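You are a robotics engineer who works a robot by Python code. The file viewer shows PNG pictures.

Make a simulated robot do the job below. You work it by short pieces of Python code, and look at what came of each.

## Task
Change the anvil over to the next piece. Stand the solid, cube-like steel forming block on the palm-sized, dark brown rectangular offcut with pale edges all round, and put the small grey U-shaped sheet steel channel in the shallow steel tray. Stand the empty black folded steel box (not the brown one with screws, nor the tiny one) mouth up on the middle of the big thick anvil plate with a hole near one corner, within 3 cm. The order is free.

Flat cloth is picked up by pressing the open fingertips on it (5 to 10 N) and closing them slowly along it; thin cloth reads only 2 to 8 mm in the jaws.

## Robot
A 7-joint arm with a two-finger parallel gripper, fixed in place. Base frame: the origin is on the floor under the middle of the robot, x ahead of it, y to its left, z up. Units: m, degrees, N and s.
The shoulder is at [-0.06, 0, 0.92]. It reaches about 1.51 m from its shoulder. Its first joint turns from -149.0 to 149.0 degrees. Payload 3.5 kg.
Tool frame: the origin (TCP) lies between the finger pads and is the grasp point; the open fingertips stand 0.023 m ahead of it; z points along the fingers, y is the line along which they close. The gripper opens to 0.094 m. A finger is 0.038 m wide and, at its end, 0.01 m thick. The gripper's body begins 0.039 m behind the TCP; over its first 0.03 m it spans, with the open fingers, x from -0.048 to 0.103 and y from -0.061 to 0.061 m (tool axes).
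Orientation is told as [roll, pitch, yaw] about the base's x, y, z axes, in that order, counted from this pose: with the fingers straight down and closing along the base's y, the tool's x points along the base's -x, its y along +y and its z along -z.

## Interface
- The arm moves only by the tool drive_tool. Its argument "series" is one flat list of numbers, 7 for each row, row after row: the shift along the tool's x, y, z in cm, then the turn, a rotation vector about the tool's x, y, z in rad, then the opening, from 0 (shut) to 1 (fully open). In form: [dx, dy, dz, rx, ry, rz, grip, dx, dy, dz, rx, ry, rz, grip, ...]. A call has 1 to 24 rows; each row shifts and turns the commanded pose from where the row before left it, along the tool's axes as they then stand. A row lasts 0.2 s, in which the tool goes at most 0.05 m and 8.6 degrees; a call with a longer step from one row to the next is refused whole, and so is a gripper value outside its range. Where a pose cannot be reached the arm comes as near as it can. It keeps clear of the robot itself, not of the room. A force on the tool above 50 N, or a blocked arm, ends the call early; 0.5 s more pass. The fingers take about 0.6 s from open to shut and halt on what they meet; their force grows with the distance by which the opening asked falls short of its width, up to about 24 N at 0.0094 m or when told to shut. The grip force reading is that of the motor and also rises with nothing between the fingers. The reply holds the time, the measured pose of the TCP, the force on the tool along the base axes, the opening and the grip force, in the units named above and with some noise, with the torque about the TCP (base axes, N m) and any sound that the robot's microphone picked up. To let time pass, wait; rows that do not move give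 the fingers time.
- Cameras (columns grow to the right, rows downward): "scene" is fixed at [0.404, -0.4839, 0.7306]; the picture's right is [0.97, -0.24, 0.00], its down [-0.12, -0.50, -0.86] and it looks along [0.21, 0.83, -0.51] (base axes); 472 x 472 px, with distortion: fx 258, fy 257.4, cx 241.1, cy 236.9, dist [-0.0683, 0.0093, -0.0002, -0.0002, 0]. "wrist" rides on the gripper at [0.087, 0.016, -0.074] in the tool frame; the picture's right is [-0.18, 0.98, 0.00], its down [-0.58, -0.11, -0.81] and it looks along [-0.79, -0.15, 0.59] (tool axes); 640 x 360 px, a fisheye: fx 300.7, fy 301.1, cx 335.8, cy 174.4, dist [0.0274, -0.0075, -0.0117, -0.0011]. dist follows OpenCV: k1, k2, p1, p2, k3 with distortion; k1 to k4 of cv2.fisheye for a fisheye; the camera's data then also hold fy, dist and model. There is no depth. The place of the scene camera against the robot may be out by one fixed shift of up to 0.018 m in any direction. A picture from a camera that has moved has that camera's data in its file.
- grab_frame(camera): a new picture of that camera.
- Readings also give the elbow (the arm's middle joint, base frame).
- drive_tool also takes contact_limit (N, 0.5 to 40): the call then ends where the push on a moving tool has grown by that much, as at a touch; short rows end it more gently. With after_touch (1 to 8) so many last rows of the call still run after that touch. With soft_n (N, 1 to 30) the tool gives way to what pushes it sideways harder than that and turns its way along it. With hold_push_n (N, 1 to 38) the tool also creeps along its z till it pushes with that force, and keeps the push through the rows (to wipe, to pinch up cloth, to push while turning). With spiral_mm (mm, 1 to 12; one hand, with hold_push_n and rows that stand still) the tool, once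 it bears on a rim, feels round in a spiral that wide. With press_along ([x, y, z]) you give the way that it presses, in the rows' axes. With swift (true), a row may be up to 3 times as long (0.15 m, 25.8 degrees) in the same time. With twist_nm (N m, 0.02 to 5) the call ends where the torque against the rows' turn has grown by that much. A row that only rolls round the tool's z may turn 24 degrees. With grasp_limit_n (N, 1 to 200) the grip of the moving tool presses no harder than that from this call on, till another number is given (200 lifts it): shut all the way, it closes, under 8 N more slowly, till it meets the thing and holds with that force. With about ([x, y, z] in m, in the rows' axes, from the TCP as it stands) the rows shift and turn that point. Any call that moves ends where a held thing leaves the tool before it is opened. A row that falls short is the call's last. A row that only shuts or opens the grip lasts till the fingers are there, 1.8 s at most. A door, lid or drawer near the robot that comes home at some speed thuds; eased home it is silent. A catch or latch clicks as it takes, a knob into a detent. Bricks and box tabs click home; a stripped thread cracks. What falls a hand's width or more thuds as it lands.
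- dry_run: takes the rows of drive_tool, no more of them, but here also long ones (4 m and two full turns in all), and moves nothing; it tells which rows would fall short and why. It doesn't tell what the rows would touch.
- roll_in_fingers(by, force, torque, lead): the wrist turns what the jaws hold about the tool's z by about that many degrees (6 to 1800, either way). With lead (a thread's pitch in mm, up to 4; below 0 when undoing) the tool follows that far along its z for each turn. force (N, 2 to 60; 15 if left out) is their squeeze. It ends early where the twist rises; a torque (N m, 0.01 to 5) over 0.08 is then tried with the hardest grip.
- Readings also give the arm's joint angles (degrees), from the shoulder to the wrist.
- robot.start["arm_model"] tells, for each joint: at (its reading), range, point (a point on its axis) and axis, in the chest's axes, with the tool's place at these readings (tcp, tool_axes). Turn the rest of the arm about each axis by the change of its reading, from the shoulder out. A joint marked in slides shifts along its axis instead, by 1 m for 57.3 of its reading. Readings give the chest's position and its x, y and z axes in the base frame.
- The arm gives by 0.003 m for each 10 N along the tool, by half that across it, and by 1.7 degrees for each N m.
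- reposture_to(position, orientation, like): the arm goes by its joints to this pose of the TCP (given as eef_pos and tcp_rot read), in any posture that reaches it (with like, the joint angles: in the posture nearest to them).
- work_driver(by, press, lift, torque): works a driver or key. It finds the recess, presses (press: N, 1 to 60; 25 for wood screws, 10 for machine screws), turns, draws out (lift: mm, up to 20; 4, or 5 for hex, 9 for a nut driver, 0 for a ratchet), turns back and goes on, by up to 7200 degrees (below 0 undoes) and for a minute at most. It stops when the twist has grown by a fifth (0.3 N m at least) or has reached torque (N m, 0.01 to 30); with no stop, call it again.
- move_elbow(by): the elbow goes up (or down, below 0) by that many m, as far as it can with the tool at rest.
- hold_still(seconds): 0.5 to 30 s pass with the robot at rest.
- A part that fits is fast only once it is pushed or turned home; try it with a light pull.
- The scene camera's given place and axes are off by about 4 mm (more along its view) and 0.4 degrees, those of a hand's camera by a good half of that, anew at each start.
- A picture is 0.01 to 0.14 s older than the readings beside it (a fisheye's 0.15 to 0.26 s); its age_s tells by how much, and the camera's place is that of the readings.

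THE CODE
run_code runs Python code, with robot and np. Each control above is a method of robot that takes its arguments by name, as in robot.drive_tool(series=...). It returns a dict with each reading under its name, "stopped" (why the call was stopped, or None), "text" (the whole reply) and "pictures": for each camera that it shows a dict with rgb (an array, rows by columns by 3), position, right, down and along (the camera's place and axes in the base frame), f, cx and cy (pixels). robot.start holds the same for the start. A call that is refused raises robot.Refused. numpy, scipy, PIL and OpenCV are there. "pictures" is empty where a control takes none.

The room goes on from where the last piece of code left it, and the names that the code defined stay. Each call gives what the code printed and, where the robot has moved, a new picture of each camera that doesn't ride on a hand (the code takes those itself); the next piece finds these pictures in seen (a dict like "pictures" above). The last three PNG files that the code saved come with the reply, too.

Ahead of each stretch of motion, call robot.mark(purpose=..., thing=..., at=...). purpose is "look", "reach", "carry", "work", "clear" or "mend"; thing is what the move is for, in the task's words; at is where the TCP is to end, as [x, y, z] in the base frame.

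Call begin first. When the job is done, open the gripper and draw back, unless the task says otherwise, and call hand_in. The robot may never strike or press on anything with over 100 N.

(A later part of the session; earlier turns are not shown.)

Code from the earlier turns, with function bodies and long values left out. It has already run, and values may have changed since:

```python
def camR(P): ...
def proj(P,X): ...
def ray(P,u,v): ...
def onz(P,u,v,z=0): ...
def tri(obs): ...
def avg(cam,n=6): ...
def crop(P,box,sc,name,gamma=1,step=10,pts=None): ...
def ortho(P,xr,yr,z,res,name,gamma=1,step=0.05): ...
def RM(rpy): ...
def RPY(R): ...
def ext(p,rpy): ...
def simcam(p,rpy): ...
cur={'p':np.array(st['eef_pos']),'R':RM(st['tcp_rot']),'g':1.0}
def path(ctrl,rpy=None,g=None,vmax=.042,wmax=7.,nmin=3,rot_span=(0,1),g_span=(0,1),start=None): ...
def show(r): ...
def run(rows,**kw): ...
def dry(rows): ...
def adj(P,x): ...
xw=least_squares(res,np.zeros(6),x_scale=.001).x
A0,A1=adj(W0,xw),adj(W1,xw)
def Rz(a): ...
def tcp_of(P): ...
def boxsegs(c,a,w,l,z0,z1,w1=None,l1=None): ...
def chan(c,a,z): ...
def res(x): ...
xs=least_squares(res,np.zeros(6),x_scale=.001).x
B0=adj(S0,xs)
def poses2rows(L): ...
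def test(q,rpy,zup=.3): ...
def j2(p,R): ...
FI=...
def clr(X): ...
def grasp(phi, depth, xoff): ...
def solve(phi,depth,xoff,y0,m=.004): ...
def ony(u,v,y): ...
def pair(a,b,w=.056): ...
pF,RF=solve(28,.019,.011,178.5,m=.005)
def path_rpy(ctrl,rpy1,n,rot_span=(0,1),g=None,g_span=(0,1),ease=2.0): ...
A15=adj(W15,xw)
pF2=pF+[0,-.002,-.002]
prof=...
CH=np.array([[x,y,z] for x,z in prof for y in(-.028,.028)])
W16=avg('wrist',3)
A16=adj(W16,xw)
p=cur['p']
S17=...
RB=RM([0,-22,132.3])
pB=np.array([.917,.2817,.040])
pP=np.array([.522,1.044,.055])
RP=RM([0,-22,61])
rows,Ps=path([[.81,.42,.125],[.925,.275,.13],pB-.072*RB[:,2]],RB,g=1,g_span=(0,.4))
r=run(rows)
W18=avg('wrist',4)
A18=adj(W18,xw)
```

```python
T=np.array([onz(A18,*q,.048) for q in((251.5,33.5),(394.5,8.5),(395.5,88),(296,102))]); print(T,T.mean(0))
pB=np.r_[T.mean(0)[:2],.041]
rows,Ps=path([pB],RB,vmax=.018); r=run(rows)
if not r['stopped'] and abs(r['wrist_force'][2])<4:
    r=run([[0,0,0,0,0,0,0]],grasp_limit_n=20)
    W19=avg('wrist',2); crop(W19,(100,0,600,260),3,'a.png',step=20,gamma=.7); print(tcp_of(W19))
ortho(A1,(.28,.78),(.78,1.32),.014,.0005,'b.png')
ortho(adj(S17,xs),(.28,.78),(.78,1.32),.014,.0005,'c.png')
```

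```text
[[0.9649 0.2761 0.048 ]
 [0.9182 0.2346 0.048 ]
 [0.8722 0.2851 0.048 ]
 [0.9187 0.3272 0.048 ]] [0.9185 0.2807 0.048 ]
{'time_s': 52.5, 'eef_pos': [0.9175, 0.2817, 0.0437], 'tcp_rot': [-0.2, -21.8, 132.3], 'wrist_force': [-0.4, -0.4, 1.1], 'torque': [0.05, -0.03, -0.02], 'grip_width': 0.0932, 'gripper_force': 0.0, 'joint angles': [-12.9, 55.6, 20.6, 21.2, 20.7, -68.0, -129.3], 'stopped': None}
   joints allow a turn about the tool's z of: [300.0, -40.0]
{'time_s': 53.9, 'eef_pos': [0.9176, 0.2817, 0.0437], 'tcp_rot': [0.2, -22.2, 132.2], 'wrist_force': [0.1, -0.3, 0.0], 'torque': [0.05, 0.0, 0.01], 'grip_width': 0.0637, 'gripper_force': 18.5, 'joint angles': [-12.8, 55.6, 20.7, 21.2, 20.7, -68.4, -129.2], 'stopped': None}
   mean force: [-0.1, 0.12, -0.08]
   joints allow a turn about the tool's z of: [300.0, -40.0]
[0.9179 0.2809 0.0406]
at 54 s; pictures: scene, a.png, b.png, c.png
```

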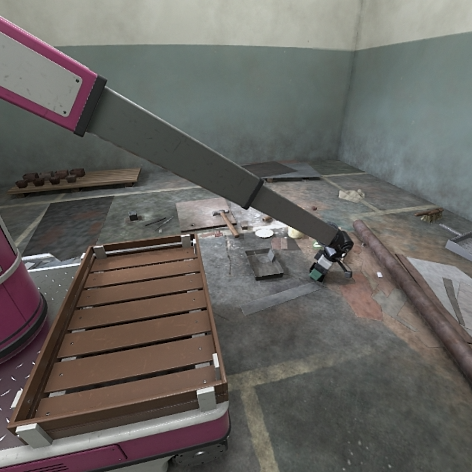

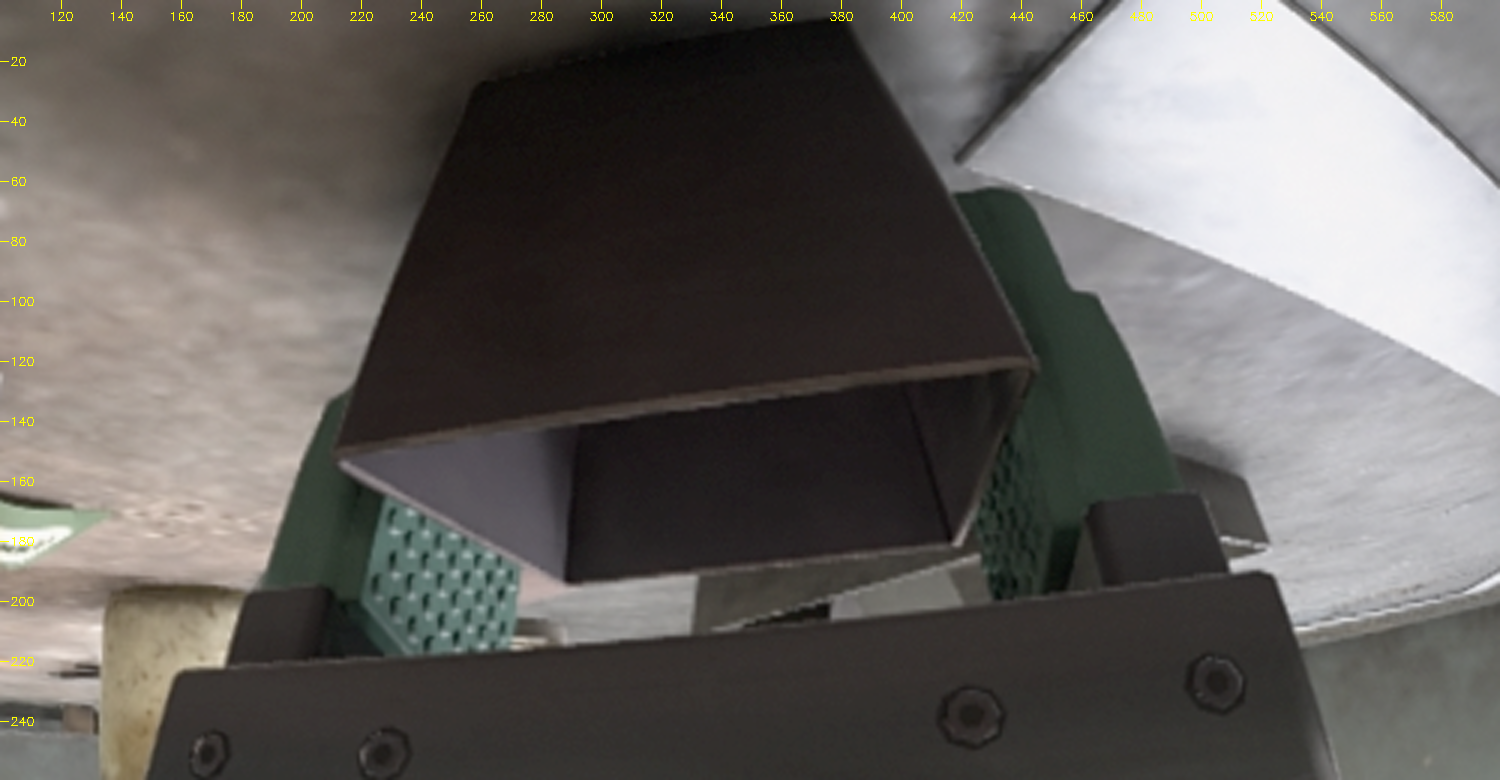

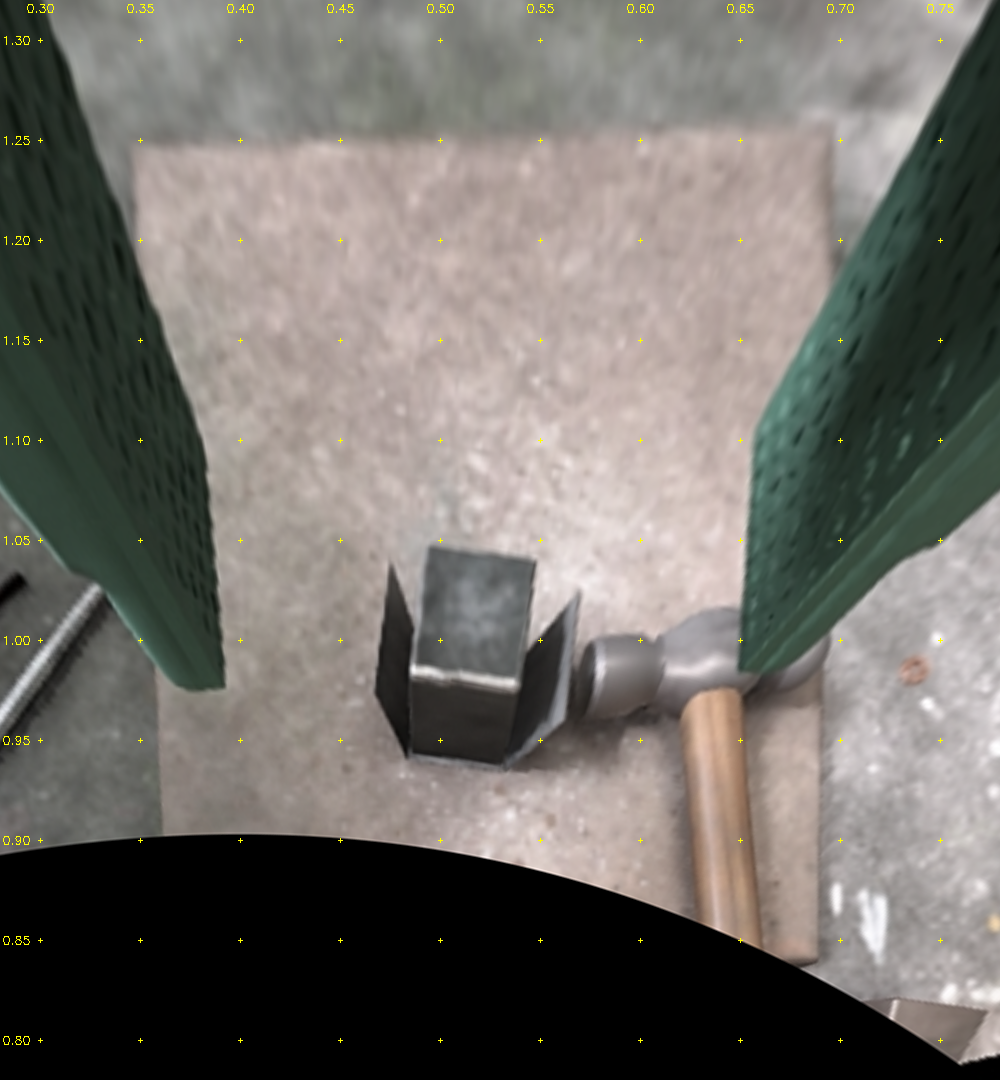

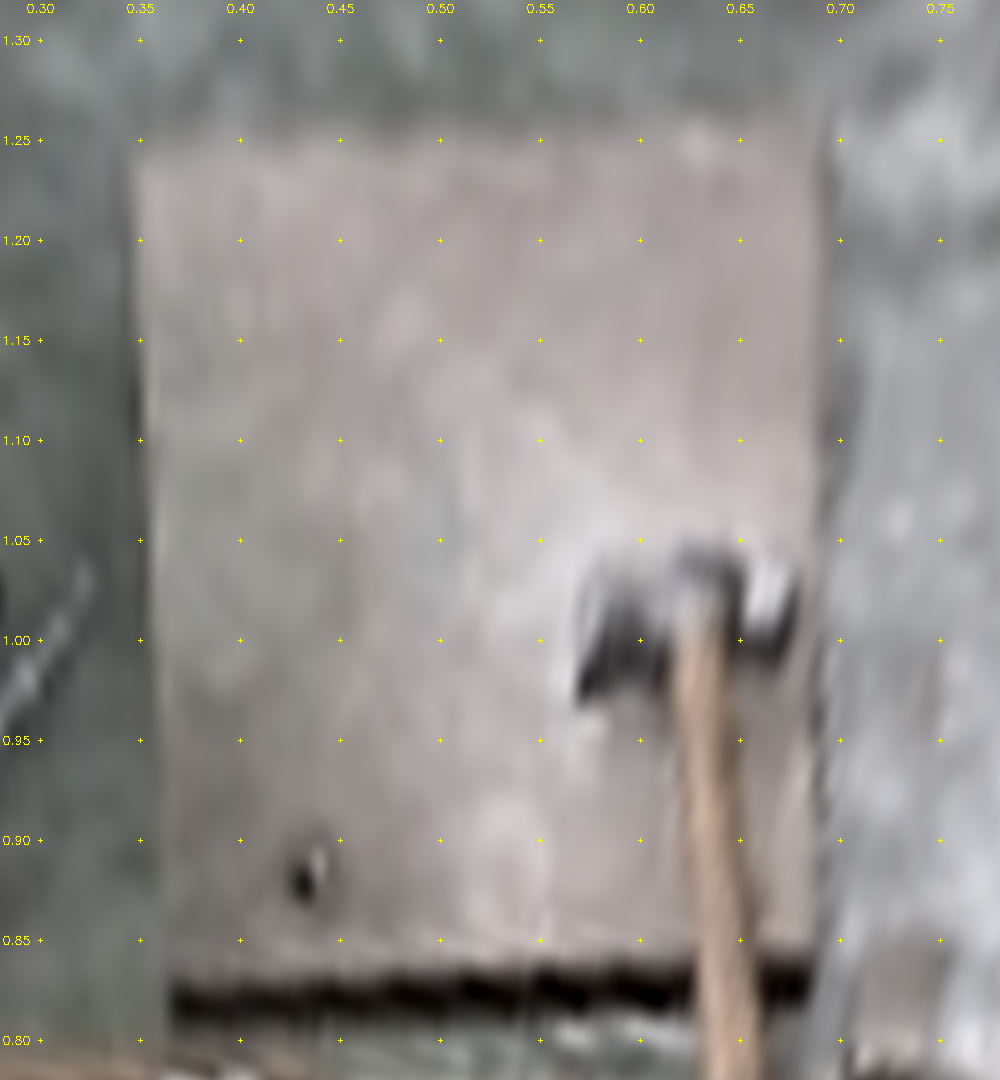

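```python
pP=np.array([.5233,1.044,.056])
robot.mark(purpose='carry',thing='empty black folded steel box',at=[float(v) for v in pP])
cur['p']=(cur['p']+tcp_of(W19))/2; p=cur['p']; e=RPY(cur['R'])
rows=path_rpy([p+[0,0,.075],[.86,.38,.128],[.54,.95,.128],pP+[0,0,.066],pP+[0,0,.028]],[e[0],e[1],62],24,rot_span=(.06,.93),ease=3)
t=robot.dry_run(series=[float(x) for x in rows.ravel()])['text']; print(t)
if t.startswith('every row'):
    r=run(rows)
    W20=avg('wrist',4); A20=adj(W20,xw); S20=avg('scene',6); print(tcp_of(W20))
    crop(A20,(0,0,640,260),2,'a.png',step=20,gamma=.7)
    crop(adj(S20,xs),(165,180,245,240),14,'b.png')
```

```text
max step cm 4.36 deg 3.75
every row is in reach
{'time_s': 59.2, 'eef_pos': [0.5231, 1.0429, 0.0807], 'tcp_rot': [-0.2, -22.3, 62.3], 'wrist_force': [-0.4, 0.6, -0.8], 'torque': [-0.01, -0.03, -0.01], 'grip_width': 0.0637, 'gripper_force': 18.3, 'joint angles': [-60.7, 59.1, 22.1, 22.5, 0.8, -36.5, -2.1], 'stopped': None}
   joints allow a turn about the tool's z of: [170.0, -170.0]
[0.5224 1.0442 0.08  ]
at 59 s; pictures: scene, a.png, b.png
```

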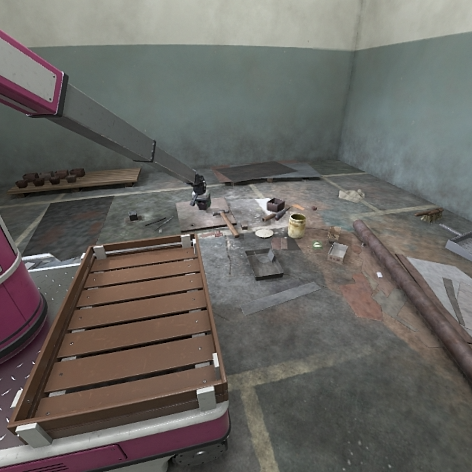

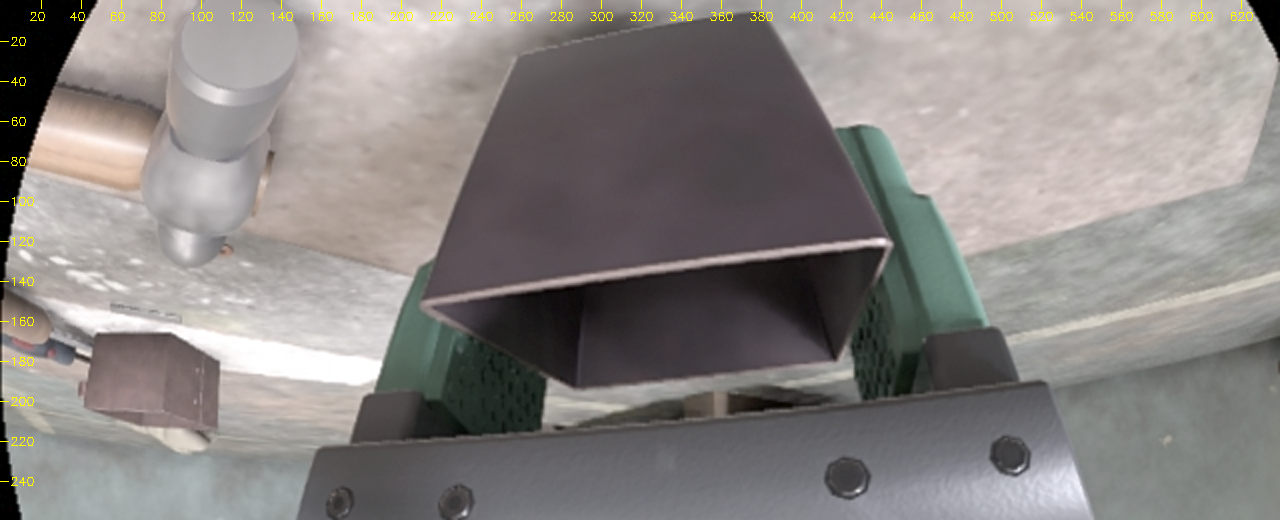

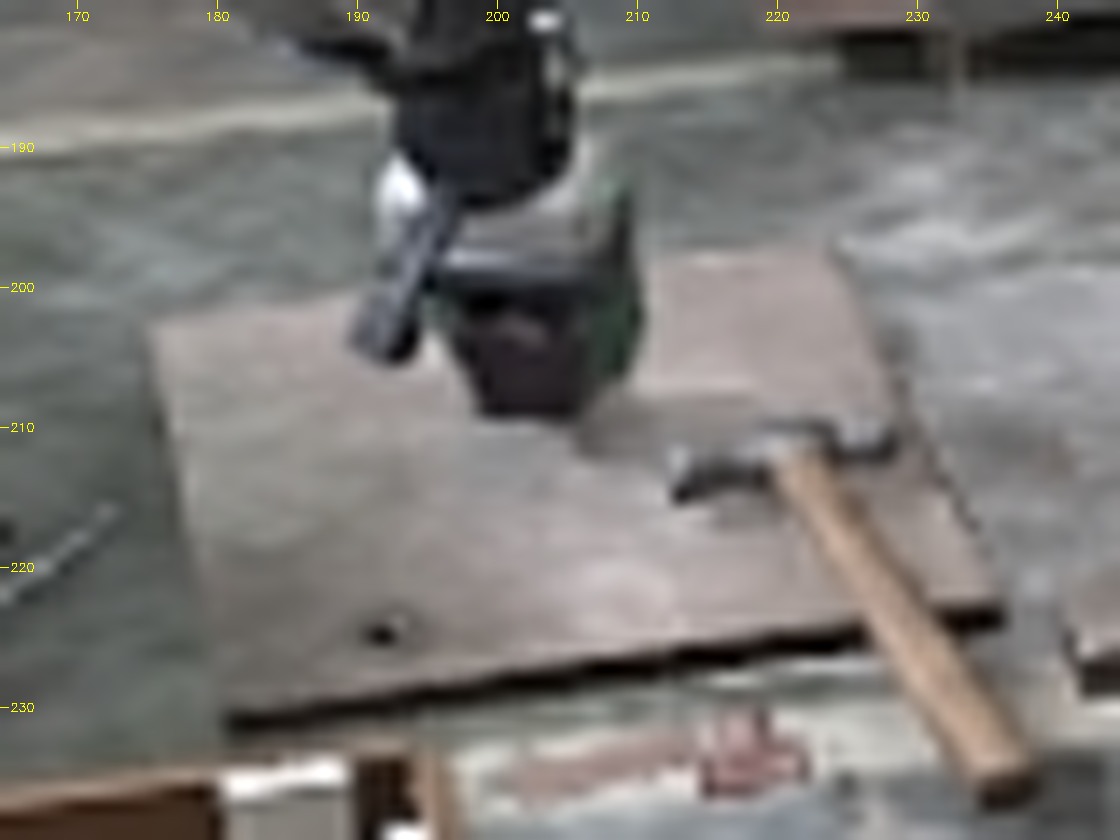

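```python
print('far-left corner',onz(A20,623,90,.014))
d=cur['R'].T@np.array([0,0,-1.])
rows=[np.r_[d*s,0,0,0,0] for s in[.5,.5,.5,.3,.2,.2,.2,.2,.2,.2,.2]]
r=run(rows,contact_limit=3.5)
```

```text
far-left corner [0.3435 1.2447 0.014 ]
{'time_s': 61.3, 'eef_pos': [0.5243, 1.0429, 0.0576], 'tcp_rot': [-0.2, -22.3, 62.3], 'wrist_force': [-0.7, -0.3, -1.0], 'torque': [-0.01, -0.02, -0.02], 'grip_width': 0.0637, 'gripper_force': 17.9, 'joint angles': [-60.7, 58.2, 22.4, 22.8, 0.8, -35.8, -2.2], 'stopped': "stopped in row 8: the force on the tool changed by as much as was asked; the commanded pose now lies on the row's line, as far along as the tool got"}
   joints allow a turn about the tool's z of: [170.0, -170.0]
   stopped in row 8: the force on the tool changed by as much as was asked; the commanded pose now lies on the row's line, as far along as the tool got
at 61 s; pictures: scene
```

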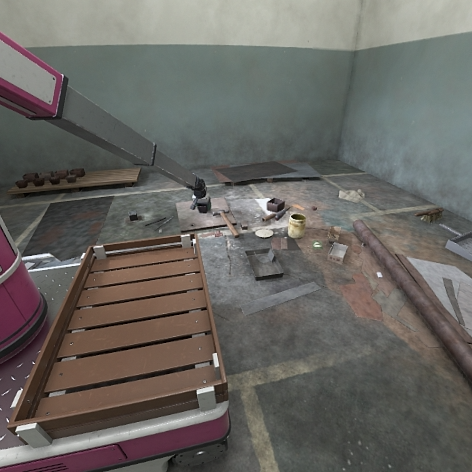

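```python
p=cur['p']; z=cur['R'][:,2]; pe=p-.07*z+np.array([-.045,-.085,.085])
robot.mark(purpose='clear',thing='empty black folded steel box',at=[float(v) for v in pe])
r=run([[0,0,0,0,0,0,.95]])
if r['grip_width']>.08:
    rows,Ps=path([p-.075*z,pe],g=1,vmax=.035); r=run(rows)
W21=avg('wrist',4); A21=adj(W21,xw); S21=avg('scene',10); B21=adj(S21,xs)
crop(A21,(0,0,640,260),2,'a.png',step=20,pts=boxsegs((.5235,1.044),-28,.05,.053,.015,.063,.063,.0675))
crop(B21,(110,180,350,320),6,'b.png',step=20)
crop(B0,(110,180,350,320),6,'c.png',step=20)
```

```text
{'time_s': 61.9, 'eef_pos': [0.5243, 1.043, 0.0578], 'tcp_rot': [-0.3, -22.2, 62.3], 'wrist_force': [-0.7, -0.4, -0.4], 'torque': [-0.01, 0.01, -0.04], 'grip_width': 0.0894, 'gripper_force': 0.0, 'joint angles': [-60.7, 58.2, 22.4, 22.8, 0.7, -35.8, -2.1], 'stopped': None}
   mean force: [-0.23, -0.19, -0.09]
   joints allow a turn about the tool's z of: [170.0, -170.0]
{'time_s': 64.0, 'eef_pos': [0.4663, 0.9343, 0.2079], 'tcp_rot': [-0.3, -22.3, 62.3], 'wrist_force': [-0.7, -0.2, -0.7], 'torque': [0.03, 0.02, 0.0], 'grip_width': 0.0922, 'gripper_force': 0.1, 'joint angles': [-60.5, 61.3, 17.2, 17.6, 0.7, -38.8, -2.3], 'stopped': None}
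   joints allow a turn about the tool's z of: [170.0, -170.0]
at 64 s; pictures: scene, a.png, b.png, c.png
```

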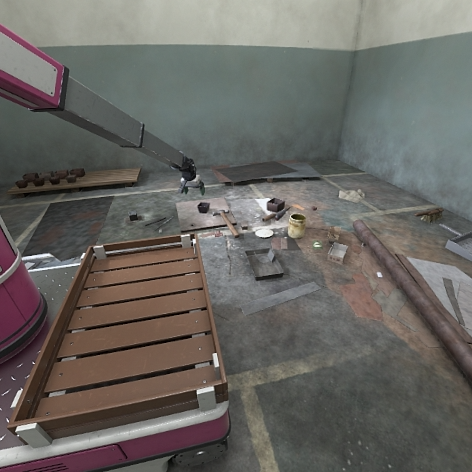

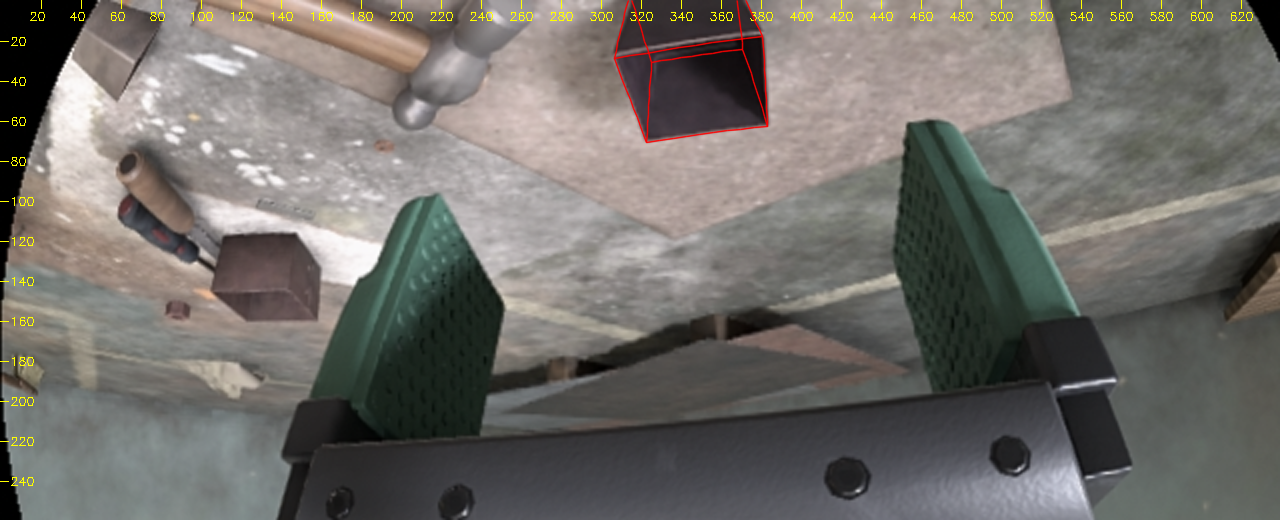

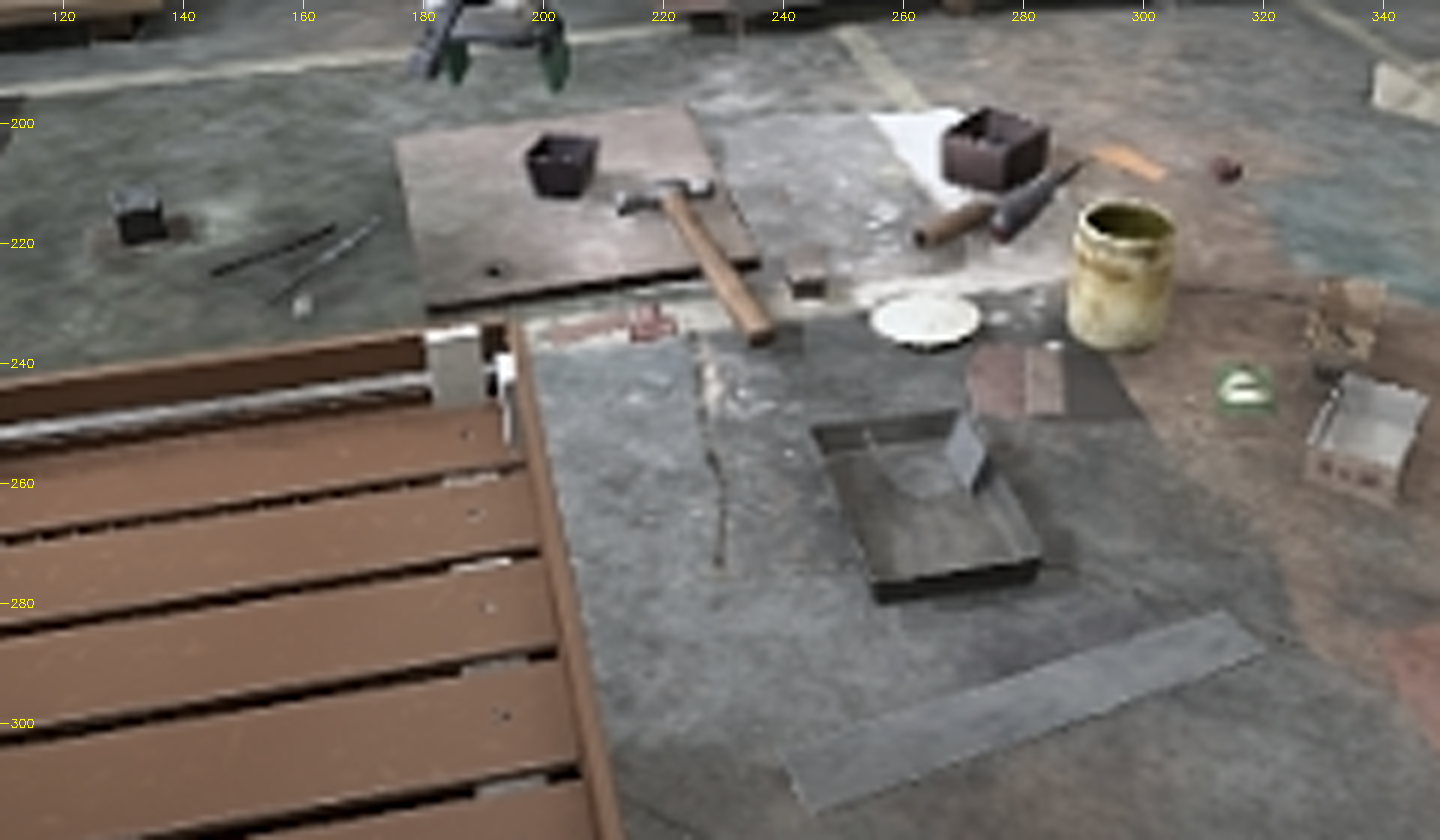

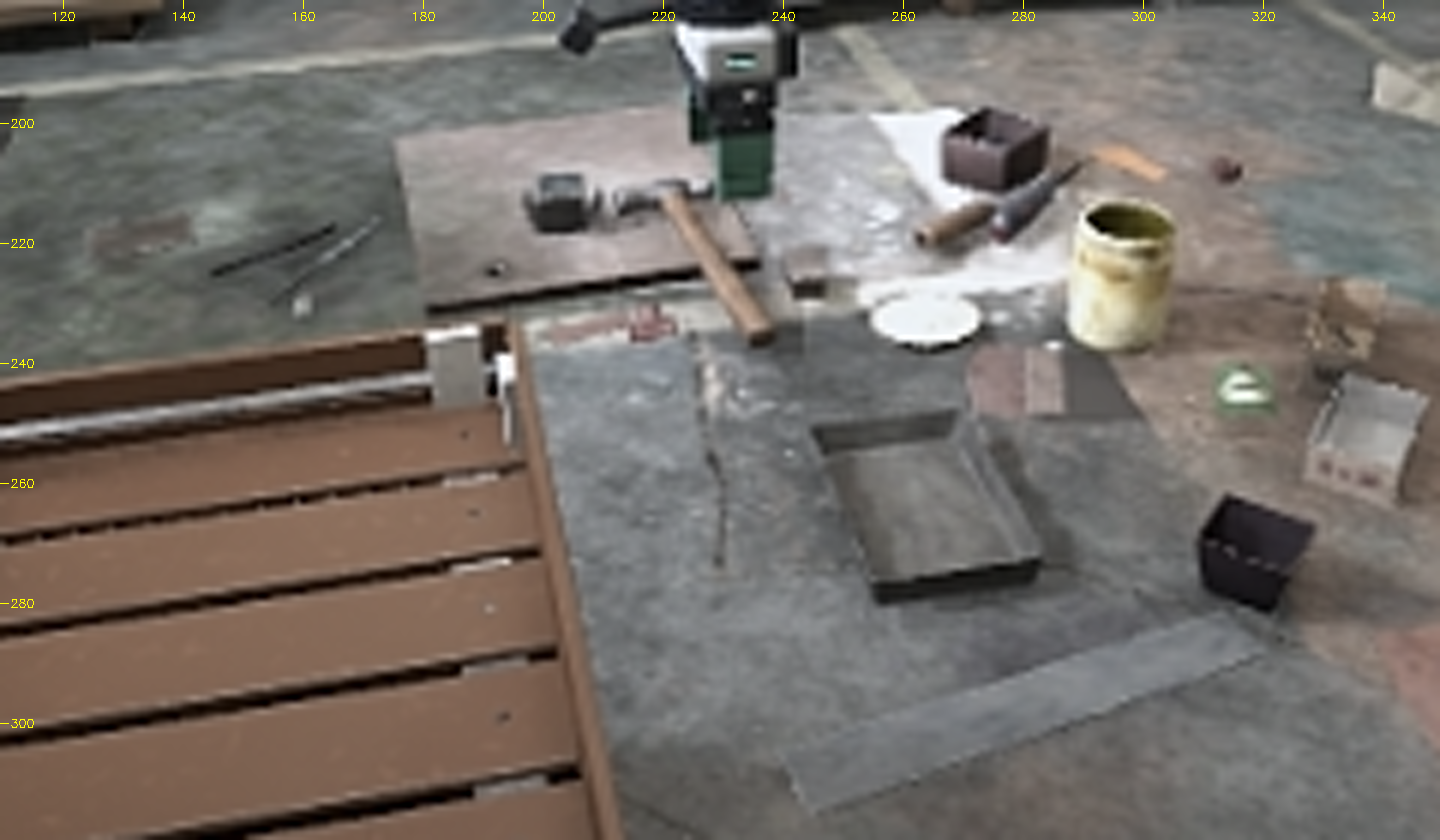

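Request:
hand_in()

```text
Handed in.
```

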